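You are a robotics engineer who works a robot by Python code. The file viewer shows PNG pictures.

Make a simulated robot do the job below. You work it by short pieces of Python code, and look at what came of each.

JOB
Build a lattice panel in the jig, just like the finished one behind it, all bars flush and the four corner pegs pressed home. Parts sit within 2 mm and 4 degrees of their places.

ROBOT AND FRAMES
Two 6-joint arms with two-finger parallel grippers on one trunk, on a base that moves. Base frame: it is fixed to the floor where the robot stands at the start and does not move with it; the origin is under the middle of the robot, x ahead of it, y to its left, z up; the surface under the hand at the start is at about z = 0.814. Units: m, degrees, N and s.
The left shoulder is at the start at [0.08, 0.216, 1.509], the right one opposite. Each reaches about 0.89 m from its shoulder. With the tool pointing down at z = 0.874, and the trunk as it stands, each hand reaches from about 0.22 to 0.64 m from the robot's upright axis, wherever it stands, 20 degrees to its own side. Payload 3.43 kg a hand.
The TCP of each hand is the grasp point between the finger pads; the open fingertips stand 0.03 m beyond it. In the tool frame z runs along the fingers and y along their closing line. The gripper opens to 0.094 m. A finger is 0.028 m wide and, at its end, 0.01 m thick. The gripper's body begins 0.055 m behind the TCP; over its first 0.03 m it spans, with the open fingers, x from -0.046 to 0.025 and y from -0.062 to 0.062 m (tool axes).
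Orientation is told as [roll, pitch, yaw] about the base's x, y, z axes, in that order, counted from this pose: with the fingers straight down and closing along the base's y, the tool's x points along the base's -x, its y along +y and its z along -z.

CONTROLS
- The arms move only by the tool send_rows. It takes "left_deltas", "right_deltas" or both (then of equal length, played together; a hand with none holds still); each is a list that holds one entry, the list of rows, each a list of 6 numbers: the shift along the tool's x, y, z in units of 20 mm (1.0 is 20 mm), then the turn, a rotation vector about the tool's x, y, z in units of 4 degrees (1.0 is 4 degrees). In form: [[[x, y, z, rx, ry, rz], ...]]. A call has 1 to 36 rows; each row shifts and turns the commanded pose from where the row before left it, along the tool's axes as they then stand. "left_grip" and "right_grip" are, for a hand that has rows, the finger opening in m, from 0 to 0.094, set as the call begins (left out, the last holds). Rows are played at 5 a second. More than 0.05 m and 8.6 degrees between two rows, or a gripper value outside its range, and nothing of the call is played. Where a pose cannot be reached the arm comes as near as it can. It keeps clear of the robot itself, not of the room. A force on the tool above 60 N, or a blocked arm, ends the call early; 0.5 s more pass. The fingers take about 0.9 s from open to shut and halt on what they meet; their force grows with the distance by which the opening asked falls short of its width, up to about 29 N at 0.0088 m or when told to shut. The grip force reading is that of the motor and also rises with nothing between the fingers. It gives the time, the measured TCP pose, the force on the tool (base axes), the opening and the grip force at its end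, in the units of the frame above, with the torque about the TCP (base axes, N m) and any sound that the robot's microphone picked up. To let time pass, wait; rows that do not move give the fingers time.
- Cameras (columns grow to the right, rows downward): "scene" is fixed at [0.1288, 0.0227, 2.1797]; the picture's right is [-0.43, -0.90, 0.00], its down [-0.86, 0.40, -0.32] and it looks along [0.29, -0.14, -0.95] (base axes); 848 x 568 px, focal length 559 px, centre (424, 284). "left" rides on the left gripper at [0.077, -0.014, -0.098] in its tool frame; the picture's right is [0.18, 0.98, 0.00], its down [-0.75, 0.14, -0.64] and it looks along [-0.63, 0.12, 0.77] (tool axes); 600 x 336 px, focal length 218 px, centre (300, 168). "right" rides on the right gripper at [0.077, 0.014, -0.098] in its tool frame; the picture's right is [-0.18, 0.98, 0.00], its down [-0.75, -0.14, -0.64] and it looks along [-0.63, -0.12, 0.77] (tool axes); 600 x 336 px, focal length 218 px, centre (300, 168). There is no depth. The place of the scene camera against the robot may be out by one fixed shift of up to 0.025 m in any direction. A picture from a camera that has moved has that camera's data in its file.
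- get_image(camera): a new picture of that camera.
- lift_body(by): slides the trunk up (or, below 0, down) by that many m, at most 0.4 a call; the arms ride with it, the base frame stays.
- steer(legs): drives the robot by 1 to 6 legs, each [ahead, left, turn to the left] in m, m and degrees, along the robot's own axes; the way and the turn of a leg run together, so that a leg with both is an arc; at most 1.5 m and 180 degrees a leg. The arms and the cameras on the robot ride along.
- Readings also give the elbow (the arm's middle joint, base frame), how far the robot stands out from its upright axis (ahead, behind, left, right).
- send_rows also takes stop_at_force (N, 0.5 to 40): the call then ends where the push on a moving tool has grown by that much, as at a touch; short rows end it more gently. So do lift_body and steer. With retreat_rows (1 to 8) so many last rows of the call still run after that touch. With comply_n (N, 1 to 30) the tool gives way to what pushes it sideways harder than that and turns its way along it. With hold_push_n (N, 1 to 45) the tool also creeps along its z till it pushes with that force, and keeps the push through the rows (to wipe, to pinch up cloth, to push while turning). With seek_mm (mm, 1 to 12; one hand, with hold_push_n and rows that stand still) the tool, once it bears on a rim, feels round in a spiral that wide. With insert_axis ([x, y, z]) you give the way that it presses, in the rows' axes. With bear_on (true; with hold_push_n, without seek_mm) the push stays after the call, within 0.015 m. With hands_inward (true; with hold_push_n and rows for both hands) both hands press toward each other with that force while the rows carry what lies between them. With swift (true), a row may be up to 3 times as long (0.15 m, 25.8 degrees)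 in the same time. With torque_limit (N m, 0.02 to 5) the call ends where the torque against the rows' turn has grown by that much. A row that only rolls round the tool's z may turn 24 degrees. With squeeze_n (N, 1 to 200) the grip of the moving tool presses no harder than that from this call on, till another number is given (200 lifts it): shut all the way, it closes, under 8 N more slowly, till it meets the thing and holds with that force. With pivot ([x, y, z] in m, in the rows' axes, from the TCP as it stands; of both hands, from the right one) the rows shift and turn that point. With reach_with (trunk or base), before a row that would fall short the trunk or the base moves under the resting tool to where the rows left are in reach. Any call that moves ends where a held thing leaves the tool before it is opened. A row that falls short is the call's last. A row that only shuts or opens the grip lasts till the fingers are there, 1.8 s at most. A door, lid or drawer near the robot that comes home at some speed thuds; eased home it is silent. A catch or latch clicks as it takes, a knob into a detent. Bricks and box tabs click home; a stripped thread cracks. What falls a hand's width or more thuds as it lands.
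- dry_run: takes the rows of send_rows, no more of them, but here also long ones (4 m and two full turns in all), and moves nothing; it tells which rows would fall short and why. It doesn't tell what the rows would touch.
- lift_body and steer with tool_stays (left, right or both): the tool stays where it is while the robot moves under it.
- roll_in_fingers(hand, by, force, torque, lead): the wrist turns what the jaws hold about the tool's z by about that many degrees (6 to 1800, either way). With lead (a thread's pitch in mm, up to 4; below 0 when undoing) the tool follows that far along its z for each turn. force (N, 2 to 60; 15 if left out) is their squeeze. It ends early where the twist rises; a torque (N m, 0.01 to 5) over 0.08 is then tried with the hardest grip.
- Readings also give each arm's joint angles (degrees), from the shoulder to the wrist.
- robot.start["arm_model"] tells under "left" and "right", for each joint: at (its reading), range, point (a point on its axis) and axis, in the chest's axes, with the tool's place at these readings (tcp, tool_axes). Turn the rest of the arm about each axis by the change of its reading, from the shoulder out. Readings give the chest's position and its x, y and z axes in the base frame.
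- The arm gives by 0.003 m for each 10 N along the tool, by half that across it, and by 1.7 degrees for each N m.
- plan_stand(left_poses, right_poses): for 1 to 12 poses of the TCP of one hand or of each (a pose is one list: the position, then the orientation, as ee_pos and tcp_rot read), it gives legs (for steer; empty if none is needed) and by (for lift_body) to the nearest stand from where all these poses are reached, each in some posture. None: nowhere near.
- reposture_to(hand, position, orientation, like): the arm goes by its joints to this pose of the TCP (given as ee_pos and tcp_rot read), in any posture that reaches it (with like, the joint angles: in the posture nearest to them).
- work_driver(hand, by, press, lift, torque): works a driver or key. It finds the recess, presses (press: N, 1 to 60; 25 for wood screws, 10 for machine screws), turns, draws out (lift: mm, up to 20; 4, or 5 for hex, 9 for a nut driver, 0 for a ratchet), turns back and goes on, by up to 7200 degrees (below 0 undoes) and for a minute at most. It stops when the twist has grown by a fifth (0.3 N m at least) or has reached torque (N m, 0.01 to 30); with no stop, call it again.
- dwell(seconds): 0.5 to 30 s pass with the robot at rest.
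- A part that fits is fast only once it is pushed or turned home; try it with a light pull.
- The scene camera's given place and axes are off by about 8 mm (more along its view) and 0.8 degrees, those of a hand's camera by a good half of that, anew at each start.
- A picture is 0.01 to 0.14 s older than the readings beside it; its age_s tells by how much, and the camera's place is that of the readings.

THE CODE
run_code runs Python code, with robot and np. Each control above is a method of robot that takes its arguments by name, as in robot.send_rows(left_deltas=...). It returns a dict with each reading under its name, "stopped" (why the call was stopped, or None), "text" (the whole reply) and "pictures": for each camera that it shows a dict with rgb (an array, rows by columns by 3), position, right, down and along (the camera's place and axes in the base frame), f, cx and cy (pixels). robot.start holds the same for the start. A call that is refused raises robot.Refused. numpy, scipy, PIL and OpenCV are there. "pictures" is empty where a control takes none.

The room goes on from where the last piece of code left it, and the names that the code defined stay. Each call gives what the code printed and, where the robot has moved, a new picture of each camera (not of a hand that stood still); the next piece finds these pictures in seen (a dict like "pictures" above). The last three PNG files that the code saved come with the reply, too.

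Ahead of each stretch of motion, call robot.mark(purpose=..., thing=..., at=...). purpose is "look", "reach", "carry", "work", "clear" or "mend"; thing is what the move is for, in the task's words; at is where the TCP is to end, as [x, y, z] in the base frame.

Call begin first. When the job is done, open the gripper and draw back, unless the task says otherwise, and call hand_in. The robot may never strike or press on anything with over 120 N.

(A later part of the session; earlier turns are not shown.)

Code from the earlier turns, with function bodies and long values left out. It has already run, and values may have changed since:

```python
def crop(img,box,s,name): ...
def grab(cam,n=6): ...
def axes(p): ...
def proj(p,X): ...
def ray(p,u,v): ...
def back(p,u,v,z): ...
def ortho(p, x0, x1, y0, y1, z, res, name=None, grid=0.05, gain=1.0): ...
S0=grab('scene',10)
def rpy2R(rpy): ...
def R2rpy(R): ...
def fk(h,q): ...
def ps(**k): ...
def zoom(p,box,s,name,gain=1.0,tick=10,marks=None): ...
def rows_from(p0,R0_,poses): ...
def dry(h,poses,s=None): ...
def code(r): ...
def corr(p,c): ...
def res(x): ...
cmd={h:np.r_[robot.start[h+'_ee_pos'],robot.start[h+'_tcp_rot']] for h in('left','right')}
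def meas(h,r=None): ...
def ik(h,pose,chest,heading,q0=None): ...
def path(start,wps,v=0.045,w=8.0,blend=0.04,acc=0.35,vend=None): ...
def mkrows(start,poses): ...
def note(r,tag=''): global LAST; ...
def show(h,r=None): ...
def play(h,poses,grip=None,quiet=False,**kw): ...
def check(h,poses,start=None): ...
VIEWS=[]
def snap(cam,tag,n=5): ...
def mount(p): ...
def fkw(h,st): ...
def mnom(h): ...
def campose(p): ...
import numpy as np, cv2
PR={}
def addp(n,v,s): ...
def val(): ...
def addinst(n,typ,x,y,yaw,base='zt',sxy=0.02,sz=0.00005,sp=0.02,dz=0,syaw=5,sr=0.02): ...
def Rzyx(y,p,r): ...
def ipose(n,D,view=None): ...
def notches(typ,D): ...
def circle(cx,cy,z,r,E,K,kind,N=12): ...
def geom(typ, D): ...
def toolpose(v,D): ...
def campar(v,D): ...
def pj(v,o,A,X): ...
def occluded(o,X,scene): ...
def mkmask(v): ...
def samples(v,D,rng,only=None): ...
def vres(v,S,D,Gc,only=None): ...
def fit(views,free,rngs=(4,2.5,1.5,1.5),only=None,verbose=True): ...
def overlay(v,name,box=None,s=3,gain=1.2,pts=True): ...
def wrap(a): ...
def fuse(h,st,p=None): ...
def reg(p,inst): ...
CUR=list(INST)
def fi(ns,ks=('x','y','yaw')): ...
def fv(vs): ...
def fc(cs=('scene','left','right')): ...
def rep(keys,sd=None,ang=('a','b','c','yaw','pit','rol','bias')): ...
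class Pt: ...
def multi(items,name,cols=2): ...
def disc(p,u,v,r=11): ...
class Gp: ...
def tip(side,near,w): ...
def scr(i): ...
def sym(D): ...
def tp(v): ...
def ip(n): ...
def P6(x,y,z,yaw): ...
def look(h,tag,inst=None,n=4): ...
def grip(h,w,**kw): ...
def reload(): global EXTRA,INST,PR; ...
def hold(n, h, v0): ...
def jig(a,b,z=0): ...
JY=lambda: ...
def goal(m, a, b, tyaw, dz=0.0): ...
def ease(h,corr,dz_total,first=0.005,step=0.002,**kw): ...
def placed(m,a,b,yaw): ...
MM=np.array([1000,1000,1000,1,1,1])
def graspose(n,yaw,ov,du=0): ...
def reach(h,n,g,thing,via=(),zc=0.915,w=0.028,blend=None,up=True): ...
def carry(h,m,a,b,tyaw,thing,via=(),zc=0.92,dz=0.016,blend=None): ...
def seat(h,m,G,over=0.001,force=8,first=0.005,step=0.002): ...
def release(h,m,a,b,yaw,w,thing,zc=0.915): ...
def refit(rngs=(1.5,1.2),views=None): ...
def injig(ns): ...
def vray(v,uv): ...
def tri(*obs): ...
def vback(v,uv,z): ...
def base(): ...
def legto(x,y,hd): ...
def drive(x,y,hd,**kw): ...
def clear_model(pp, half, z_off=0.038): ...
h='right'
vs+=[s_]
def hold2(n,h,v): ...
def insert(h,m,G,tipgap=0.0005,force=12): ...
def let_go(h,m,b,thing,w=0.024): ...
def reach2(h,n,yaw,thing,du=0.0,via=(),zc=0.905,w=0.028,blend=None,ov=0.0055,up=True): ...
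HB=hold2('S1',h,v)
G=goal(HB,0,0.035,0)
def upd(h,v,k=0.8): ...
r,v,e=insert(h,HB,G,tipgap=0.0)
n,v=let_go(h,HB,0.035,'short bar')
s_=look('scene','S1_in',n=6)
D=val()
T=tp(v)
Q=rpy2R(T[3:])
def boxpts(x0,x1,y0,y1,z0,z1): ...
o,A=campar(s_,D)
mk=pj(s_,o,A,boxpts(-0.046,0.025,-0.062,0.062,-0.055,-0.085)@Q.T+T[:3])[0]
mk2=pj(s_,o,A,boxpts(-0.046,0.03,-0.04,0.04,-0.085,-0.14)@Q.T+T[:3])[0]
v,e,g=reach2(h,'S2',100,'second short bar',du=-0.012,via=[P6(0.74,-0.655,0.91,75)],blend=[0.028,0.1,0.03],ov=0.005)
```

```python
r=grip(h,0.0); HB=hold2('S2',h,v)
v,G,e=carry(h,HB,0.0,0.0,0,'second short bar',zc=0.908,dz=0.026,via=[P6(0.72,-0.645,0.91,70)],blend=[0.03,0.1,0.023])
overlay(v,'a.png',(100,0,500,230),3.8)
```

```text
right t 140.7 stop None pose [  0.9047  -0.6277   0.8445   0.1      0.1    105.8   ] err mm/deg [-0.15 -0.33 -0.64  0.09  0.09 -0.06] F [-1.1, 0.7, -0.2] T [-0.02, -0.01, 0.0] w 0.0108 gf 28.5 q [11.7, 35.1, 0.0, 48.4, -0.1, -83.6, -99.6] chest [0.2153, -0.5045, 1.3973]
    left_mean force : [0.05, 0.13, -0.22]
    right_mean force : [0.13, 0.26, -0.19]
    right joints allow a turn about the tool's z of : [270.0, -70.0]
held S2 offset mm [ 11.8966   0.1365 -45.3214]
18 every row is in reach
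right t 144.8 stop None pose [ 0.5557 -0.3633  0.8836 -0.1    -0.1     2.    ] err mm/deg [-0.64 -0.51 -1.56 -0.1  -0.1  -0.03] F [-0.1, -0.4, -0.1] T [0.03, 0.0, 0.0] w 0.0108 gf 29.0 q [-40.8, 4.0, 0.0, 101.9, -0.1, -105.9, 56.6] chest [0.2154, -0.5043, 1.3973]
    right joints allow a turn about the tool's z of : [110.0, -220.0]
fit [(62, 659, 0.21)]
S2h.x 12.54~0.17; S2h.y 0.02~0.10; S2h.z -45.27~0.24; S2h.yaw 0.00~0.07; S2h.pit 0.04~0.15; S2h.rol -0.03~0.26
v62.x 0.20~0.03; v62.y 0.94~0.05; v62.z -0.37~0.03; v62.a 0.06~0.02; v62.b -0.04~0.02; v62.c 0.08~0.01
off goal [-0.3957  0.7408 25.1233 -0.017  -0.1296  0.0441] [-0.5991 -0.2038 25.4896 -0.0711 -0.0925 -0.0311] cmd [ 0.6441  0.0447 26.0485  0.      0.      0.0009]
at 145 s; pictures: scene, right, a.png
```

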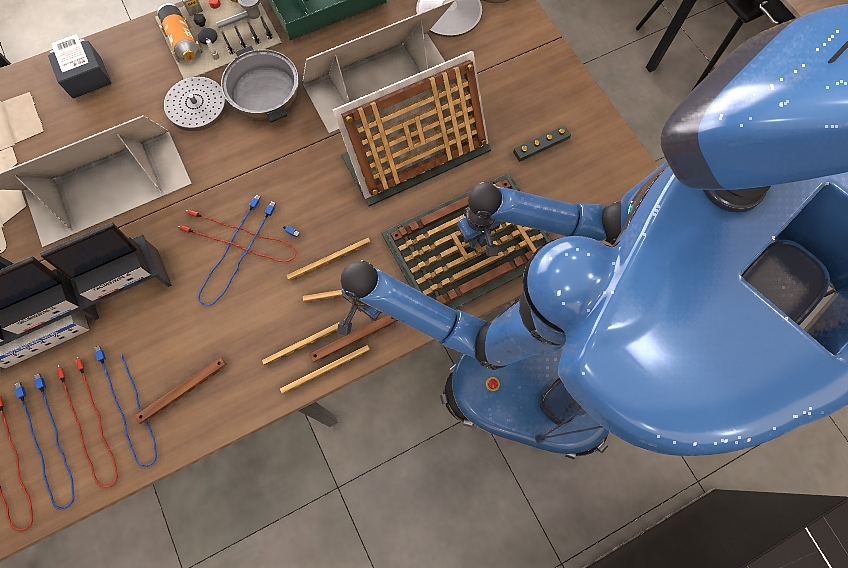

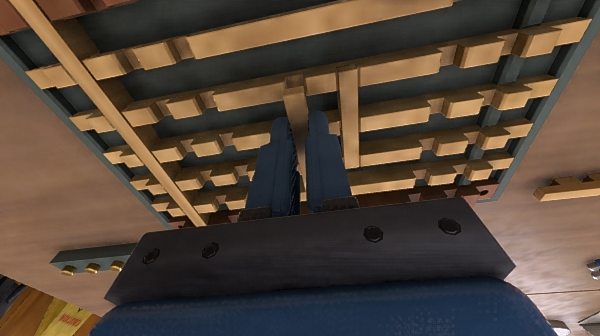

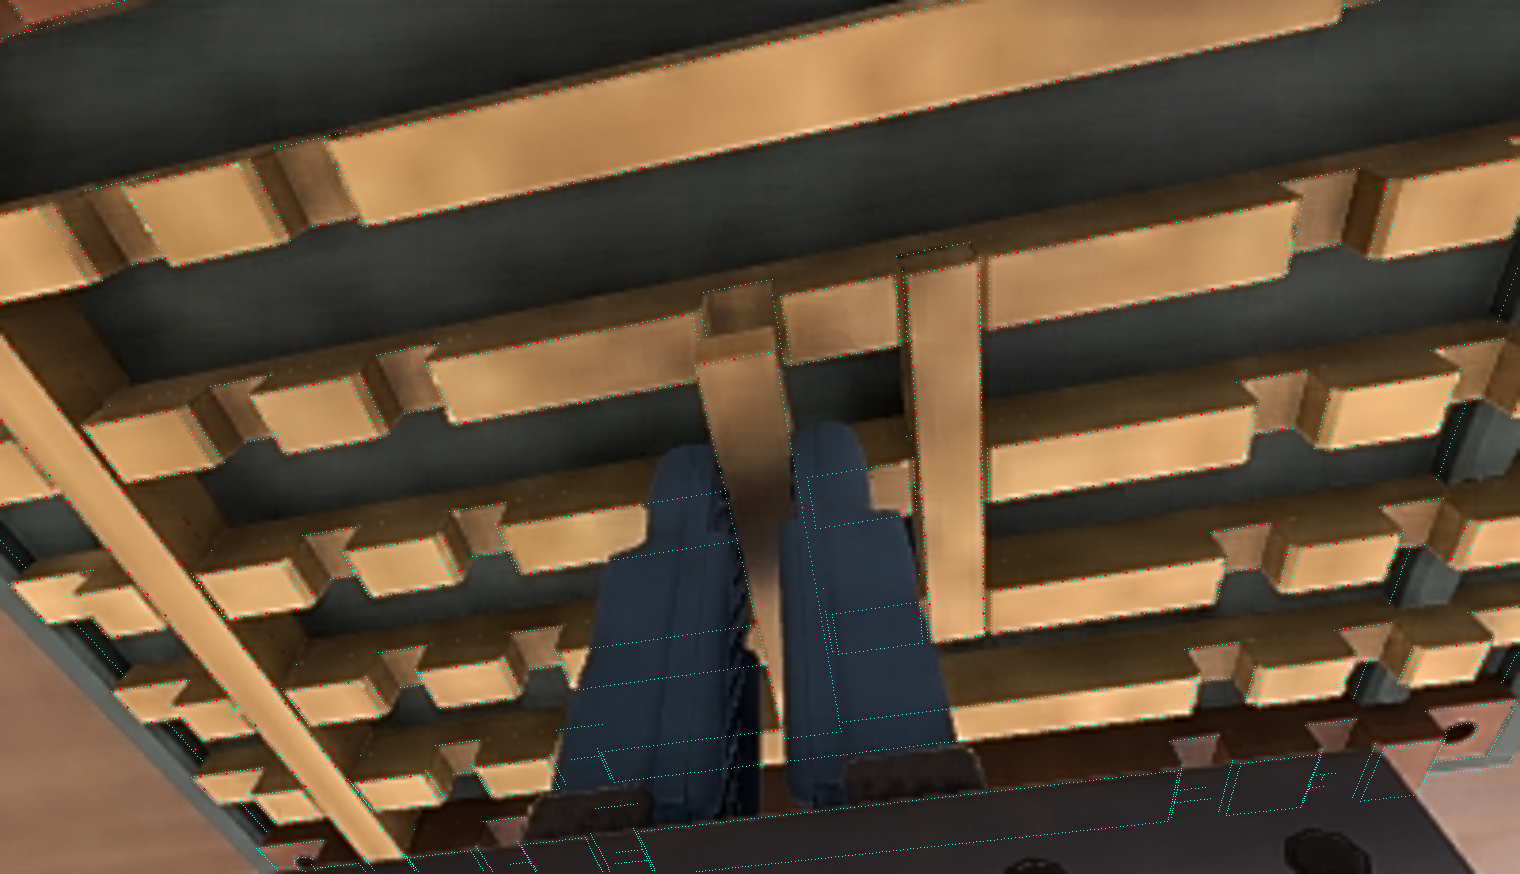

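```python
PR[HB+'.x'][0]=0.0123; G=goal(HB,0,0.0001,0)
r,v,e=insert(h,HB,G,tipgap=0.0003)
assert not r['stopped'] and e[2]<8
upd(h,v,0.4)
n,v=let_go(h,HB,0.0,'second short bar')
sd=fit([v],fv([v])+fi([n,'S1j'],('x','y','z','yaw')),rngs=(3,1.5,1.2)); injig([n,'S1j']); vs.append(v)
zoom(v,(220,30,400,215),6,'a.png',1.6)
```

```text
right t 147.3 stop None pose [ 0.5565 -0.3635  0.8665  0.     -0.2     2.1   ] err mm/deg [ 0.56 -0.78  2.2   0.   -0.2   0.07] F [-2.1, -0.6, 5.1] T [-0.03, 0.01, -0.03] w 0.0108 gf 29.2 q [-40.5, 3.8, 0.0, 98.9, -0.1, -102.6, 56.2] chest [0.2157, -0.5051, 1.3976]
    left_mean force : [0.15, -0.04, 0.22]
    right_mean force : [-0.89, -0.38, 5.6]
    right joints allow a turn about the tool's z of : [110.0, -220.0]
fit [(63, 695, 0.24)]
off goal [ 0.872   0.0154  7.4227 -0.0048 -0.1091  0.0898] [ 1.0097 -0.5349  8.1252 -0.0231 -0.1809  0.0666]
part in jig frame mm [0.9581 0.1002 7.4462]
right t 148.9 stop None pose [ 0.5566 -0.3633  0.8661 -0.1    -0.2     2.1   ] err mm/deg [ 0.31 -0.58  0.91 -0.1  -0.18  0.05] F [-0.4, 0.0, 0.0] T [-0.01, 0.01, -0.01] w 0.0239 gf 0.0 q [-40.6, 3.7, 0.0, 98.9, -0.2, -102.6, 56.3] chest [0.2162, -0.504, 1.3981]
    left_mean force : [0.15, 0.29, 0.14]
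    right_mean force : [-0.12, -0.33, 0.37]
    right joints allow a turn about the tool's z of : [110.0, -220.0]
fit [(64, 706, 0.34)]
   S2j [ 0.55  0.07 -0.09] yaw 0.07 pit 0.00 rol 0.00
   S1j [ 0.85 35.47 -0.83] yaw -0.05 pit 0.00 rol 0.00
at 149 s; pictures: scene, right, a.png
```

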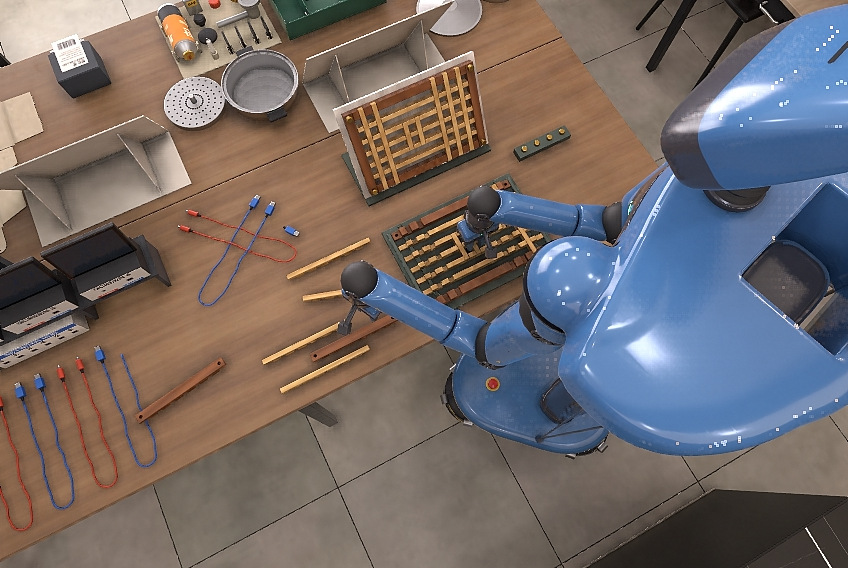

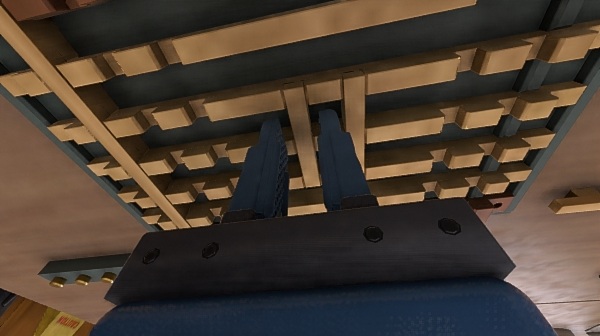

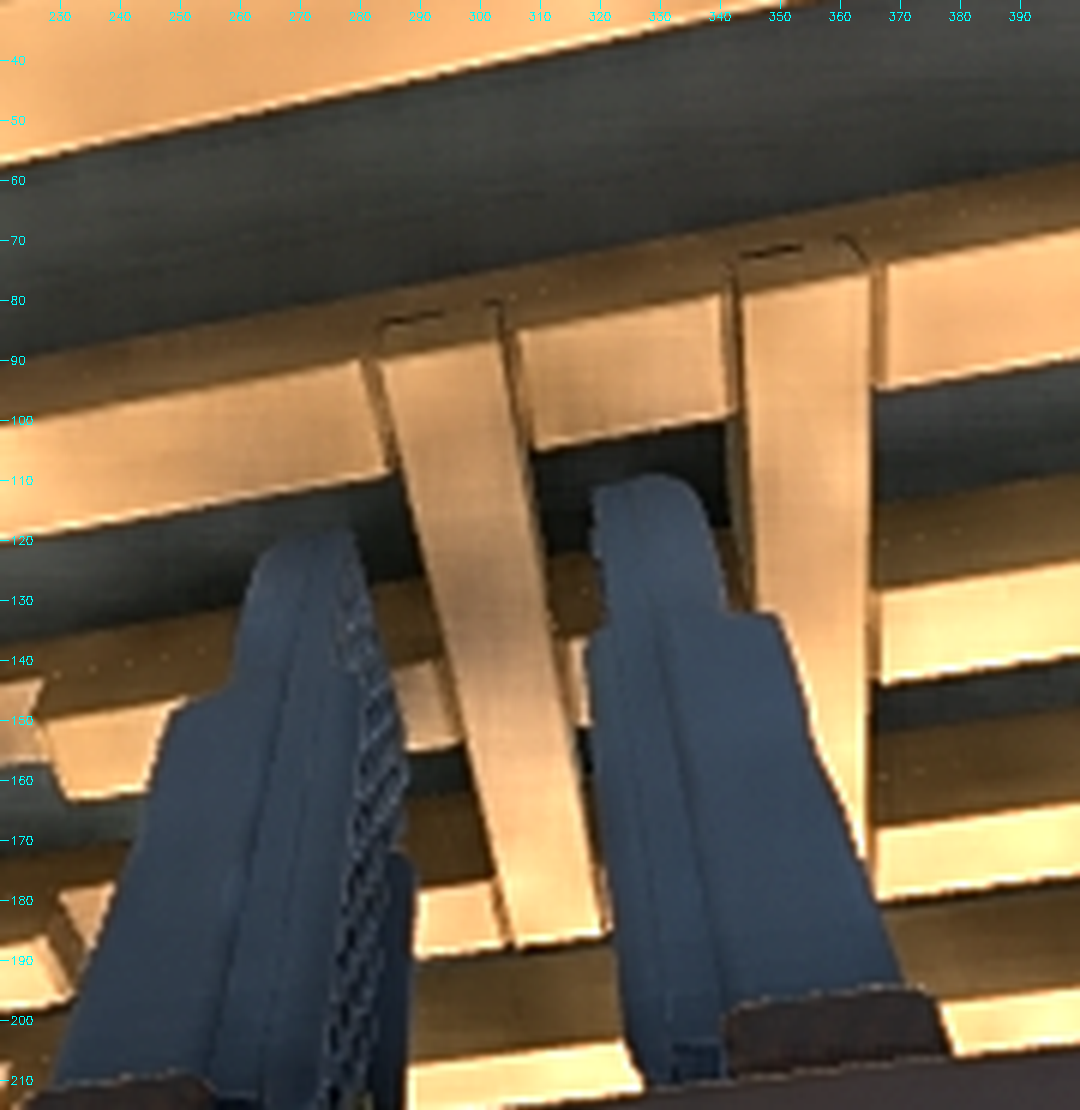

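```python
def play2(pl,pr,gl=None,gr=None,**kw):
    n=max(len(pl),len(pr)); assert n<=36
    pl=np.r_[pl,[pl[-1]]*(n-len(pl))] if len(pl)<n else np.array(pl); pr=np.r_[pr,[pr[-1]]*(n-len(pr))] if len(pr)<n else np.array(pr)
    a=dict(left_deltas=[mkrows(cmd['left'],pl)],right_deltas=[mkrows(cmd['right'],pr)])
    t=robot.dry_run(**a)['text']; print(n,t); assert 'every row' in t
    if gl is not None: a['left_grip']=float(gl)
    if gr is not None: a['right_grip']=float(gr)
    r=robot.send_rows(**a,**kw); cmd['left']=pl[-1].copy(); cmd['right']=pr[-1].copy(); note(r,'both'); show('left'); show('right'); return r
def finish_reach(h,n,g):
    v=look(h,n+'_pre0'); sd=fit([v],fv([v]),rngs=(4,2,1.2)); e=(tp(v)-g)*MM; print('off grasp',e,(v['tool']-g)*MM); upd(h,v,0.85); vs.append(v)
    assert np.abs(e[:2]).max()<5
    c=cmd[h].copy(); p1=g.copy(); p1[2]=0.5*(c[2]+g[2]); p2=g.copy(); p2[2]=0.15*c[2]+0.85*g[2]
    r=play(h,[p1,p2,g]); assert not r['stopped']
    v=look(h,n+'_pre'); sd=fit([v],fv([v]),rngs=(3,1.5,1.2)); e=(tp(v)-g)*MM; print('off grasp',e,(v['tool']-g)*MM); upd(h,v,0.4); vs.append(v)
    return v,e
upd('right',v,0.3)
vl=look('left','before_C4'); sd=fit([vl],fv([vl]),rngs=(3,1.5,1.2)); upd('left',vl,0.7)
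c=cmd['right'].copy(); pr=path(c,[np.r_[c[:2],0.915,c[3:]],P6(0.74,-0.70,0.92,2)],blend=0.035)
g=graspose('C4',-88,0.005); c=cmd['left'].copy(); pl=path(c,[np.r_[g[:2],0.905,g[3:]],g+[0,0,0.012,0,0,0]],blend=0.033,v=0.03,w=5)
robot.mark(purpose='reach',thing='light cross bar',at=g[:3].tolist())
r=play2(pl,pr,gl=0.028,gr=0.03); assert not r['stopped']
h='left'; v,e=finish_reach(h,'C4',g)
overlay(v,'a.png',(0,0,600,230),2.6)
```

```text
fit [(65, 235, 0.11)]
13 every row is in reach
left t 152.0 stop None pose [  0.4213   0.1198   0.8571  -0.1      0.     -88.    ] err mm/deg [ 0.76  0.89  0.09 -0.1   0.   -0.02] F [0.1, 0.0, 0.1] T [-0.03, 0.01, 0.01] w 0.0285 gf 0.1 q [45.9, 13.6, 0.0, 84.6, 0.0, -98.3, -151.6] chest [0.2161, -0.504, 1.3981]
    left joints allow a turn about the tool's z of : [20.0, -320.0]
    right joints allow a turn about the tool's z of : [170.0, -160.0]
right t 152.0 stop None pose [ 0.7405 -0.7009  0.9194  0.     -0.2     2.1   ] err mm/deg [ 0.5 -0.9 -0.6  0.  -0.2  0.1] F [0.4, -0.6, 0.5] T [0.01, 0.01, 0.0] w 0.0298 gf 0.1 q [20.2, 5.8, 0.0, 106.2, 0.0, -111.9, -4.5] chest [0.2161, -0.504, 1.3981]
    left joints allow a turn about the tool's z of : [20.0, -320.0]
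    right joints allow a turn about the tool's z of : [170.0, -160.0]
fit [(66, 192, 0.11)]
off grasp [ 0.1599  1.2391 11.5284 -0.0898 -0.0926  0.0758] [ 0.4524  1.6991 12.219  -0.069  -0.0789  0.0719]
left t 153.1 stop None pose [  0.4206   0.1176   0.8454  -0.1      0.     -88.    ] err mm/deg [ 0.06 -1.31  0.39 -0.1   0.   -0.02] F [-0.4, -0.1, -0.3] T [-0.01, 0.0, 0.05] w 0.0285 gf 0.0 q [45.9, 13.3, 0.0, 82.9, 0.0, -96.3, -151.6] chest [0.2162, -0.504, 1.3981]
    left joints allow a turn about the tool's z of : [20.0, -320.0]
fit [(67, 188, 0.09)]
off grasp [-0.2714 -0.0811 -0.1245 -0.0798 -0.0982  0.0815] [ 0.2565 -0.6895  0.58   -0.0788 -0.0894  0.0663]
at 153 s; pictures: scene, right, left, a.png
```

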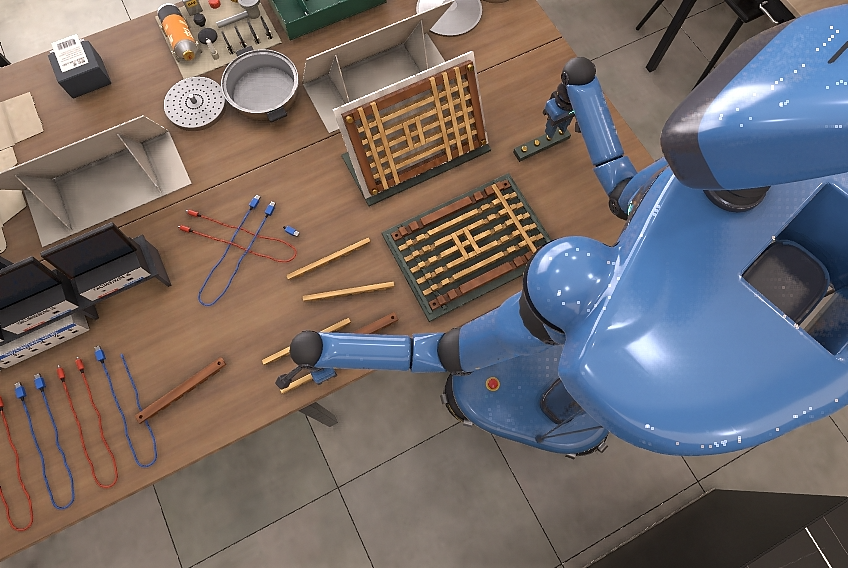

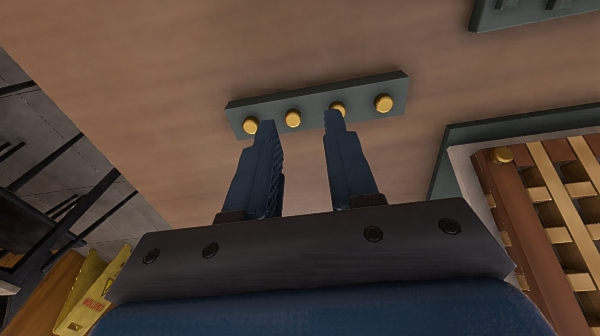

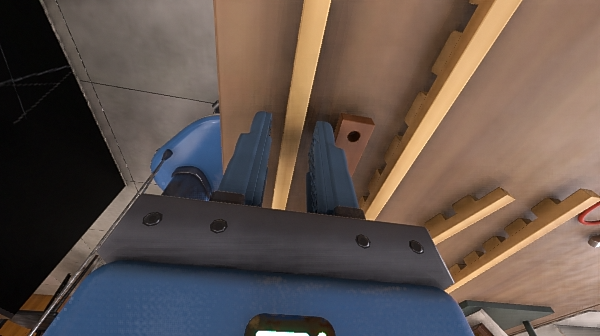

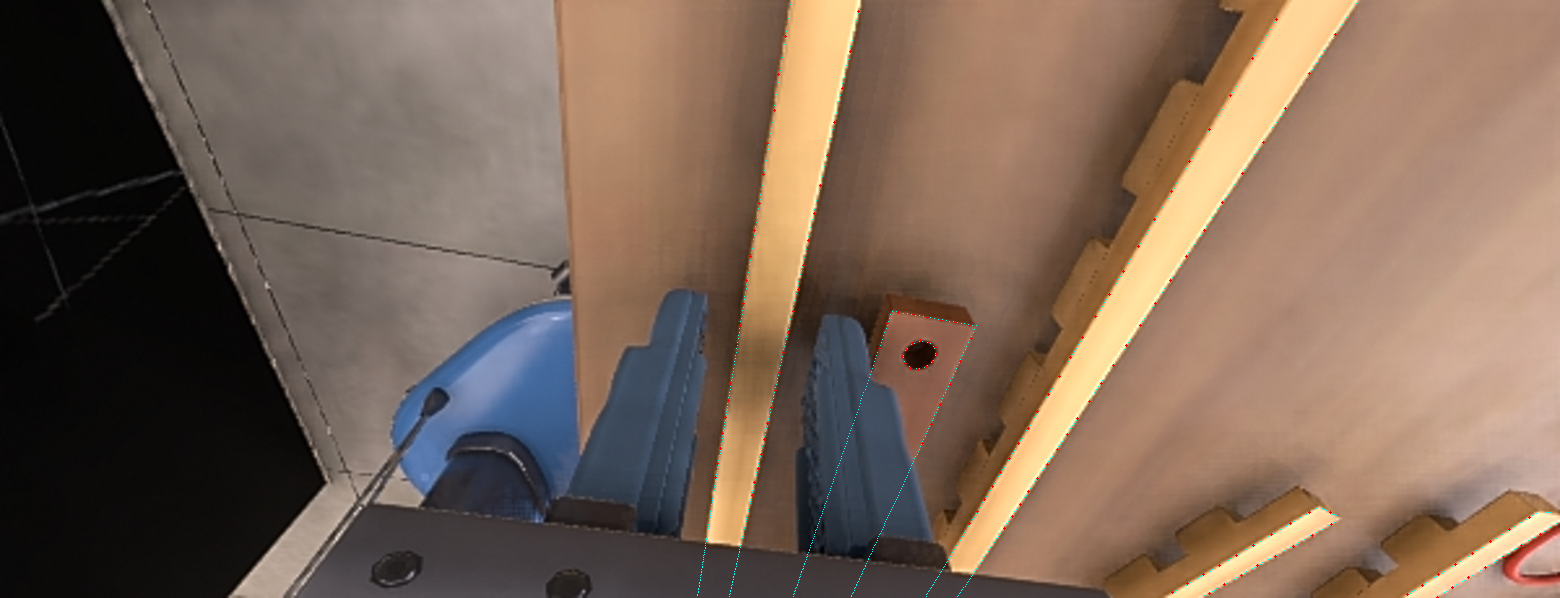

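```python
vp=look('right','over_pegs',n=6); vs.append(vp)
sd=refit(); rep(fi(['J','C1','C2','C3','C4','B1','B2']),sd); injig([n for n in CUR if n.endswith('j')])
r=grip(h,0.0); HB=hold2('C4',h,v)
v,G,e=carry(h,HB,0.0,0.134,0,'light cross bar',zc=0.908,dz=0.026,blend=[0.03,0.023])
overlay(v,'a.png',(0,0,600,230),2.6)
```

```text
refit 21s
J.x 568.15~0.08; J.y -362.44~0.08; J.yaw 2.00~0.02; C1.x 689.06~0.10; C1.y -1.10~0.14; C1.yaw 91.67~0.05; C2.x 582.43~0.10; C2.y -12.59~0.13; C2.yaw 74.38~0.05; C3.x 505.99~0.10; C3.y 134.24~0.13; C3.yaw 92.04~0.03; C4.x 420.60~0.11; C4.y 118.90~0.15; C4.yaw 92.02~0.04; B1.x 524.15~0.14; B1.y 457.03~0.14; B1.yaw 101.52~0.04; B2.x 465.07~0.10; B2.y 21.30~0.12; B2.yaw 92.00~0.04
   BAj [-107.99   -0.04    0.29] yaw 89.99 pit 0.00 rol 0.11
   L1j [-34.93   0.12   0.26] yaw 89.96 pit 0.01 rol 0.11
   L3j [ 0.14 -0.07  0.31] yaw 89.98 pit -0.03 rol 0.11
   L4j [-70.04  -0.09   0.26] yaw 89.95 pit 0.00 rol 0.30
   L2j [35.23  0.18  0.3 ] yaw 89.96 pit 0.01 rol -0.03
   L5j [69.97 -0.22  0.46] yaw 89.96 pit -0.04 rol -0.09
   BBj [108.2    0.08   0.48] yaw 89.94 pit 0.04 rol -0.33
   C5j [   0.1  -133.76    0.35] yaw 0.18 pit -0.01 rol -0.09
   S1j [ 0.73 35.26  0.03] yaw 0.04 pit -0.34 rol -0.10
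   S2j [ 0.45 -0.05  0.17] yaw 0.08 pit -0.03 rol 0.03
left t 153.8 stop None pose [  0.4207   0.1176   0.845   -0.1      0.     -88.    ] err mm/deg [ 0.27 -1.28  0.04 -0.08  0.02 -0.04] F [0.4, 0.1, 0.1] T [0.0, 0.04, 0.03] w 0.011 gf 28.9 q [45.9, 13.3, 0.0, 82.8, 0.0, -96.2, -151.6] chest [0.2162, -0.5041, 1.3981]
    left_mean force : [0.06, 0.17, 0.1]
    right_mean force : [-0.18, 0.16, -0.02]
    left joints allow a turn about the tool's z of : [20.0, -320.0]
held C4 offset mm [ -0.1742   0.332  -44.9271]
16 every row is in reach
left t 157.4 stop None pose [ 0.5617 -0.2293  0.8837  0.1     0.1     1.9   ] err mm/deg [-1.95 -0.78 -1.    0.1   0.1  -0.1 ] F [-0.3, 0.1, -0.5] T [-0.02, -0.01, -0.01] w 0.011 gf 28.4 q [-10.2, -1.8, 0.0, 108.4, -0.1, -106.6, -5.8] chest [0.2162, -0.504, 1.3981]
    left joints allow a turn about the tool's z of : [160.0, -170.0]
fit [(69, 714, 0.27)]
C4h.x -0.17~0.50; C4h.y -0.01~0.10; C4h.z -44.90~0.24; C4h.yaw 180.01~0.06; C4h.pit -0.01~0.15; C4h.rol -0.01~0.25
v69.x 0.07~0.03; v69.y 0.11~0.04; v69.z -0.09~0.03; v69.a -0.01~0.01; v69.b -0.01~0.02; v69.c 0.05~0.01
off goal [-0.6716 -0.2776 25.2566  0.0682  0.0272 -0.0711] [-0.7388 -0.3887 25.3485  0.0828  0.0321 -0.1187] cmd [ 0.0003 -0.0055 26.0256  0.      0.      0.0065]
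at 157 s; pictures: scene, left, a.png
```

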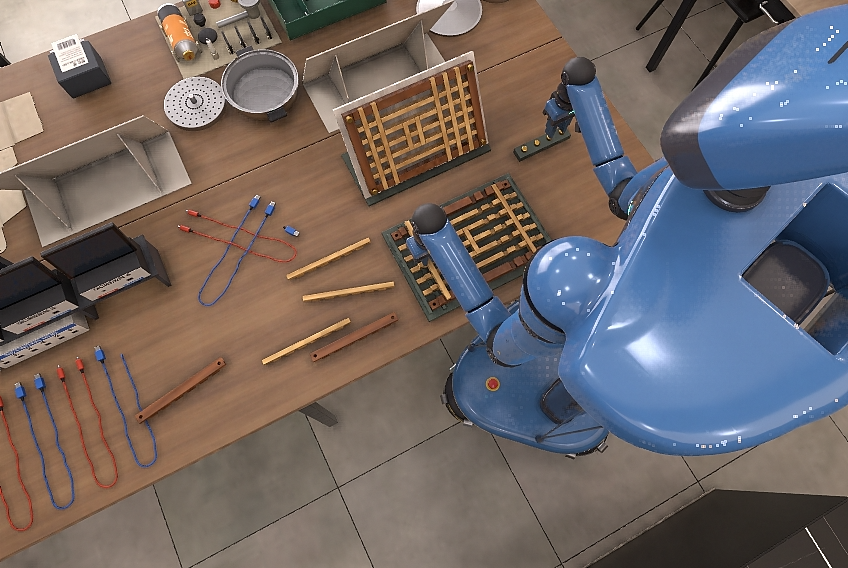

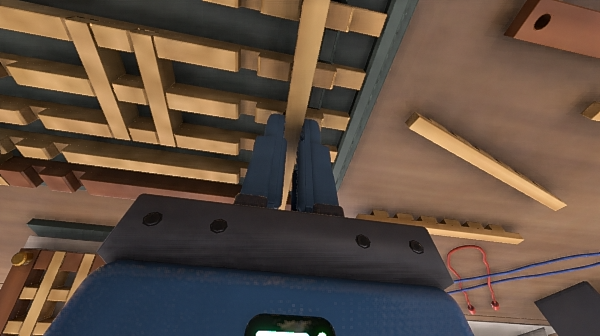

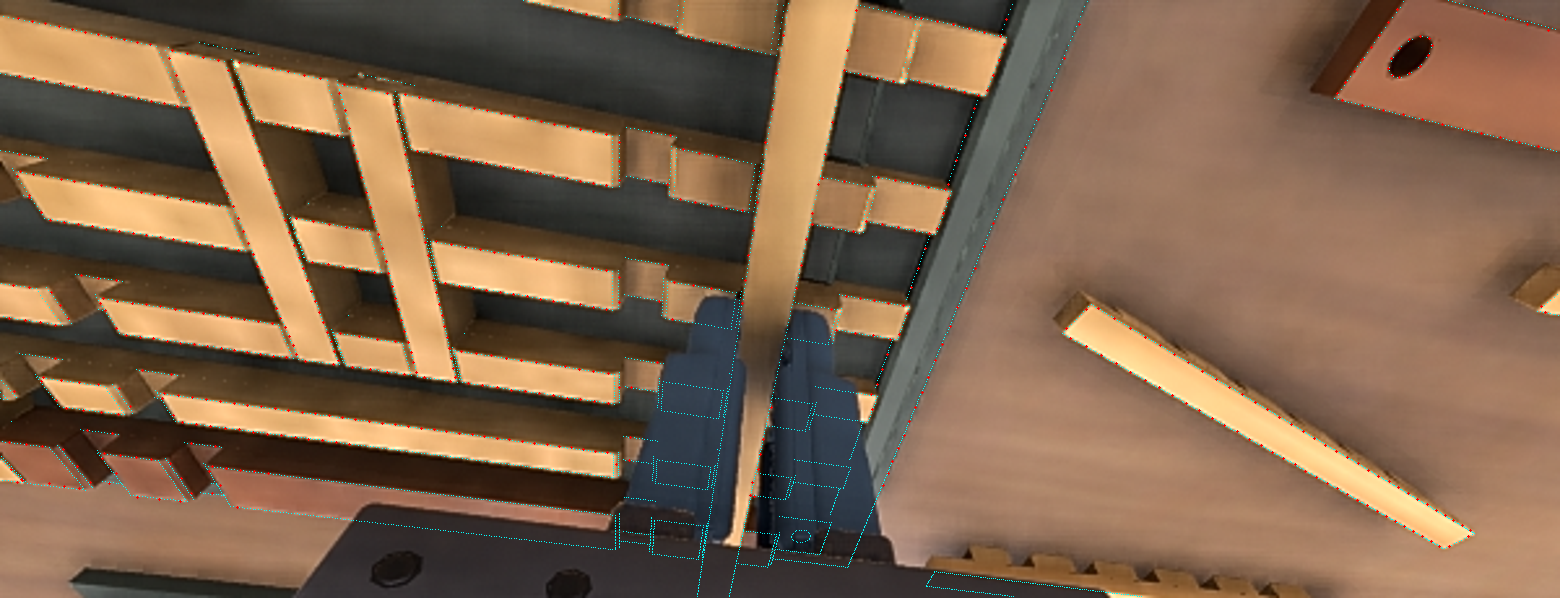

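```python
def put(h,m,G,b,thing,w=0.024,tipgap=0.0003):
    r,v,e=insert(h,m,G,tipgap=tipgap)
    assert not r['stopped'] and e[2]<8
    upd(h,v,0.4)
    n,v=let_go(h,m,b,thing,w)
    sd=fit([v],fv([v])+fi([n],('y','z','yaw')),rngs=(3,1.5,1.2)); injig([n]); vs.append(v); upd(h,v,0.3)
    zoom(v,(200,0,420,215),5,'a.png',1.5)
    return n,v
n,v=put(h,HB,G,0.134,'light cross bar')
assert abs(PR[n+'.z'][0])<0.0018
v,e,g=reach2(h,'C3',-88,'light cross bar',ov=0.005)
```

```text
left t 159.7 stop None pose [ 0.5638 -0.23    0.8648  0.1     0.1     1.9   ] err mm/deg [ 0.15 -1.49  0.5   0.1   0.1  -0.09] F [-0.5, 0.1, 0.0] T [0.0, 0.0, 0.02] w 0.011 gf 28.7 q [-10.1, -2.2, 0.0, 105.3, -0.1, -103.2, -5.9] chest [0.2163, -0.5041, 1.3981]
    left_mean force : [-0.36, -0.05, -0.08]
    right_mean force : [0.48, -0.26, -0.2]
    left joints allow a turn about the tool's z of : [160.0, -170.0]
fit [(70, 702, 0.26)]
off goal [ 0.1317  0.1648  5.7124  0.0823  0.0398 -0.109 ] [ 0.1539 -0.1194  6.4554  0.1036  0.0766 -0.1337]
part in jig frame mm [  0.1062 134.225    5.7126]
left t 160.5 stop None pose [ 0.5633 -0.2281  0.8662  0.1     0.1     1.9   ] err mm/deg [-0.4   0.35  1.86  0.08  0.09 -0.06] F [0.7, -0.6, -0.1] T [0.0, -0.03, 0.01] w 0.0238 gf 0.1 q [-10.1, -2.2, 0.0, 105.4, -0.1, -103.3, -5.9] chest [0.2162, -0.5042, 1.3981]
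    left_mean force : [0.09, 0.01, -0.28]
    right_mean force : [-0.05, 0.15, 0.02]
    left joints allow a turn about the tool's z of : [160.0, -170.0]
fit [(71, 707, 0.26)]
   C4j [  0.   134.07  -0.15] yaw 0.07 pit 0.00 rol 0.00
16 every row is in reach
left t 164.2 stop None pose [  0.5053   0.1322   0.8569   0.1     -0.1    -88.    ] err mm/deg [-0.69 -2.04 -0.18  0.1  -0.1  -0.04] F [0.2, -0.5, -0.1] T [0.02, 0.02, 0.0] w 0.028 gf 0.1 q [37.8, 22.8, 0.0, 71.2, 0.1, -94.0, -143.3] chest [0.2162, -0.504, 1.3981]
    left joints allow a turn about the tool's z of : [20.0, -310.0]
fit [(72, 99, 0.17)]
off grasp [-0.1944 -1.4435 12.7629  0.0489 -0.0822  0.1614] [-0.532  -1.1993 12.5873  0.0709 -0.08    0.1714]
left t 165.1 stop None pose [  0.5066   0.1332   0.845    0.1      0.     -88.3   ] err mm/deg [ 0.61 -1.04 -0.08  0.1   0.   -0.34] F [-0.1, -0.7, 0.3] T [0.02, -0.01, 0.0] w 0.028 gf 0.1 q [37.9, 23.3, 0.0, 68.4, 0.1, -91.6, -143.9] chest [0.2163, -0.5041, 1.3981]
    left joints allow a turn about the tool's z of : [20.0, -310.0]
fit [(73, 87, 0.21)]
off grasp [-0.0316  0.3341  0.6559  0.0876  0.0083 -0.3064] [ 0.5016  0.1008  0.9564  0.117   0.0068 -0.2831]
at 165 s; pictures: scene, left, a.png
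```

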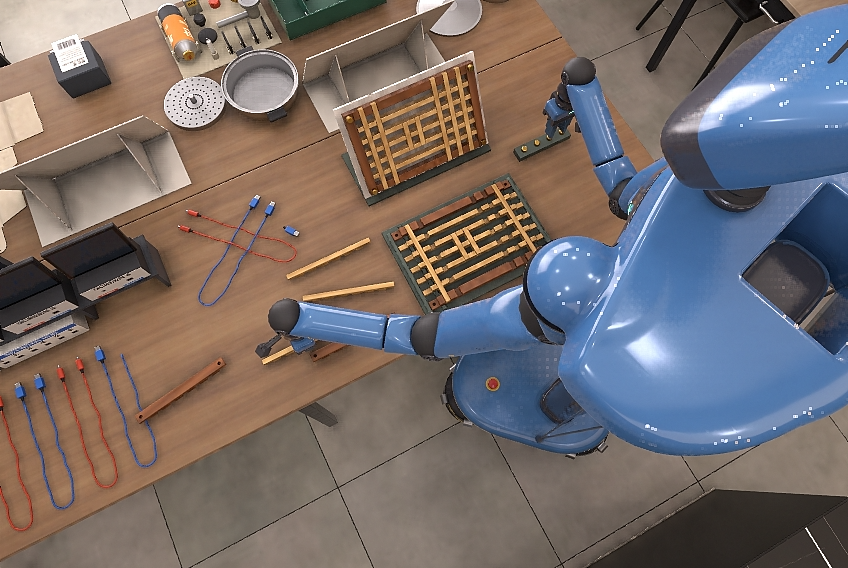

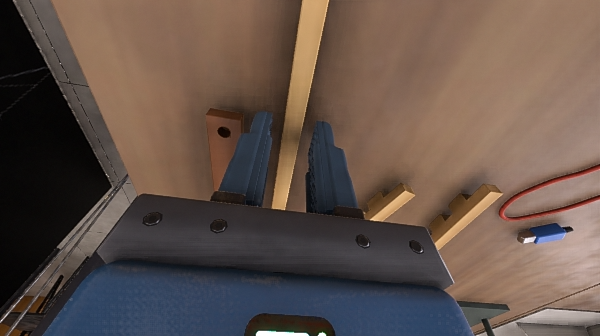

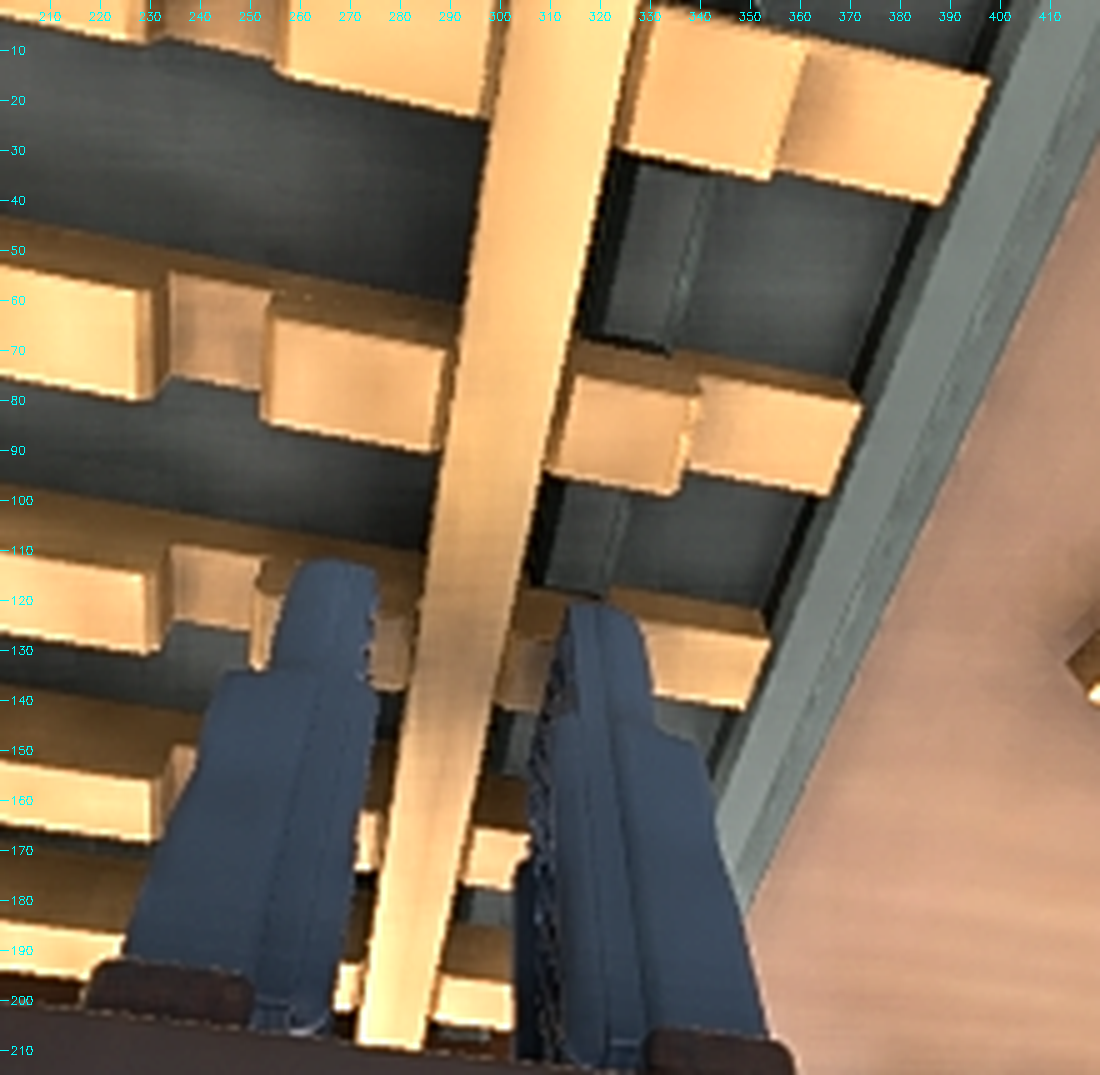

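```python
r=grip(h,0.0); HB=hold2('C3',h,v); assert 0.009<r['left_gripper_width']<0.0125
v,G,e=carry(h,HB,0.0,0.099,0,'light cross bar',zc=0.908,dz=0.026,blend=[0.03,0.023])
sd=fit([v,VIEWS[71]],fv([v,VIEWS[71]])+fi(['C4j'],('y','z','yaw','pit')),rngs=(1.5,1.2)); injig(['C4j'])
assert np.abs(e[:2]).max()<0.004 and abs(PR[HB+'.y'][0])<0.0005
n,v=put(h,HB,G,0.099,'light cross bar')
```

```text
left t 166.1 stop None pose [  0.5067   0.1333   0.8447   0.1      0.     -88.2   ] err mm/deg [ 0.73 -1.08 -0.64  0.08 -0.   -0.14] F [0.1, 2.0, -0.4] T [-0.03, 0.02, -0.01] w 0.0108 gf 28.7 q [37.8, 23.3, 0.0, 68.3, 0.1, -91.5, -143.9] chest [0.2163, -0.504, 1.3981]
    left_mean force : [-0.03, -0.23, -0.18]
    right_mean force : [-0.12, -0.19, 0.09]
    left joints allow a turn about the tool's z of : [20.0, -310.0]
held C3 offset mm [  0.3415  -0.0483 -45.6558]
16 every row is in reach
left t 169.8 stop None pose [ 0.5641 -0.2635  0.8825  0.2     0.      1.7   ] err mm/deg [-0.25  0.01 -2.93  0.2   0.   -0.3 ] F [-0.3, -0.3, 0.2] T [0.01, 0.01, 0.01] w 0.0108 gf 29.2 q [-16.0, -2.2, 0.0, 108.8, -0.1, -106.5, -0.1] chest [0.2162, -0.5041, 1.3981]
    left joints allow a turn about the tool's z of : [170.0, -170.0]
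fit [(74, 799, 0.3)]
C3h.x 0.34~0.50; C3h.y -0.00~0.10; C3h.z -45.67~0.24; C3h.yaw 180.04~0.06; C3h.pit 0.02~0.15; C3h.rol -0.00~0.25
v74.x -0.14~0.02; v74.y 0.19~0.04; v74.z -0.18~0.03; v74.a -0.07~0.01; v74.b 0.02~0.02; v74.c -0.00~0.01
off goal [-0.3473  0.2973 23.8877  0.0587 -0.0317 -0.2319] [-0.212   0.1082 24.0669  0.1293 -0.0495 -0.2292] cmd [ 0.0002 -0.0047 25.9901  0.      0.      0.0402]
fit [(74, 797, 0.29), (71, 707, 0.25)]
   C4j [  0.   134.07   0.26] yaw 0.05 pit -0.09 rol 0.00
left t 172.4 stop None pose [ 0.5649 -0.2635  0.8664  0.      0.      2.1   ] err mm/deg [0.55 0.01 2.1  0.   0.   0.14] F [0.3, -0.5, -1.2] T [-0.04, 0.0, -0.04] w 0.0108 gf 29.4 q [-15.9, -2.6, 0.0, 105.9, -0.1, -103.3, 0.2] chest [0.2163, -0.5043, 1.3981]
    left_mean force : [-0.68, -0.82, -0.22]
    right_mean force : [-0.01, -0.13, -0.32]
    left joints allow a turn about the tool's z of : [170.0, -170.0]
fit [(75, 747, 0.23)]
off goal [-0.0769  0.4751  6.2624  0.0226 -0.0094  0.1438] [ 0.1231  0.5902  6.7583  0.0555 -0.0012  0.1594]
part in jig frame mm [-0.0528 99.4964  6.2625]
left t 173.2 stop None pose [ 0.5651 -0.2634  0.8661  0.      0.      2.1   ] err mm/deg [ 0.78 -0.08  1.24 -0.    0.    0.1 ] F [-0.5, 0.1, 0.5] T [-0.04, -0.04, -0.01] w 0.024 gf 0.0 q [-15.9, -2.5, 0.0, 105.8, -0.1, -103.3, 0.2] chest [0.2162, -0.5042, 1.3981]
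    left_mean force : [-0.07, 0.0, 0.05]
    right_mean force : [-0.07, 0.14, 0.17]
    left joints allow a turn about the tool's z of : [170.0, -170.0]
fit [(76, 740, 0.24)]
   C3j [ 0.02 99.57  0.  ] yaw 0.05 pit 0.00 rol 0.00
at 173 s; pictures: scene, left, a.png
```

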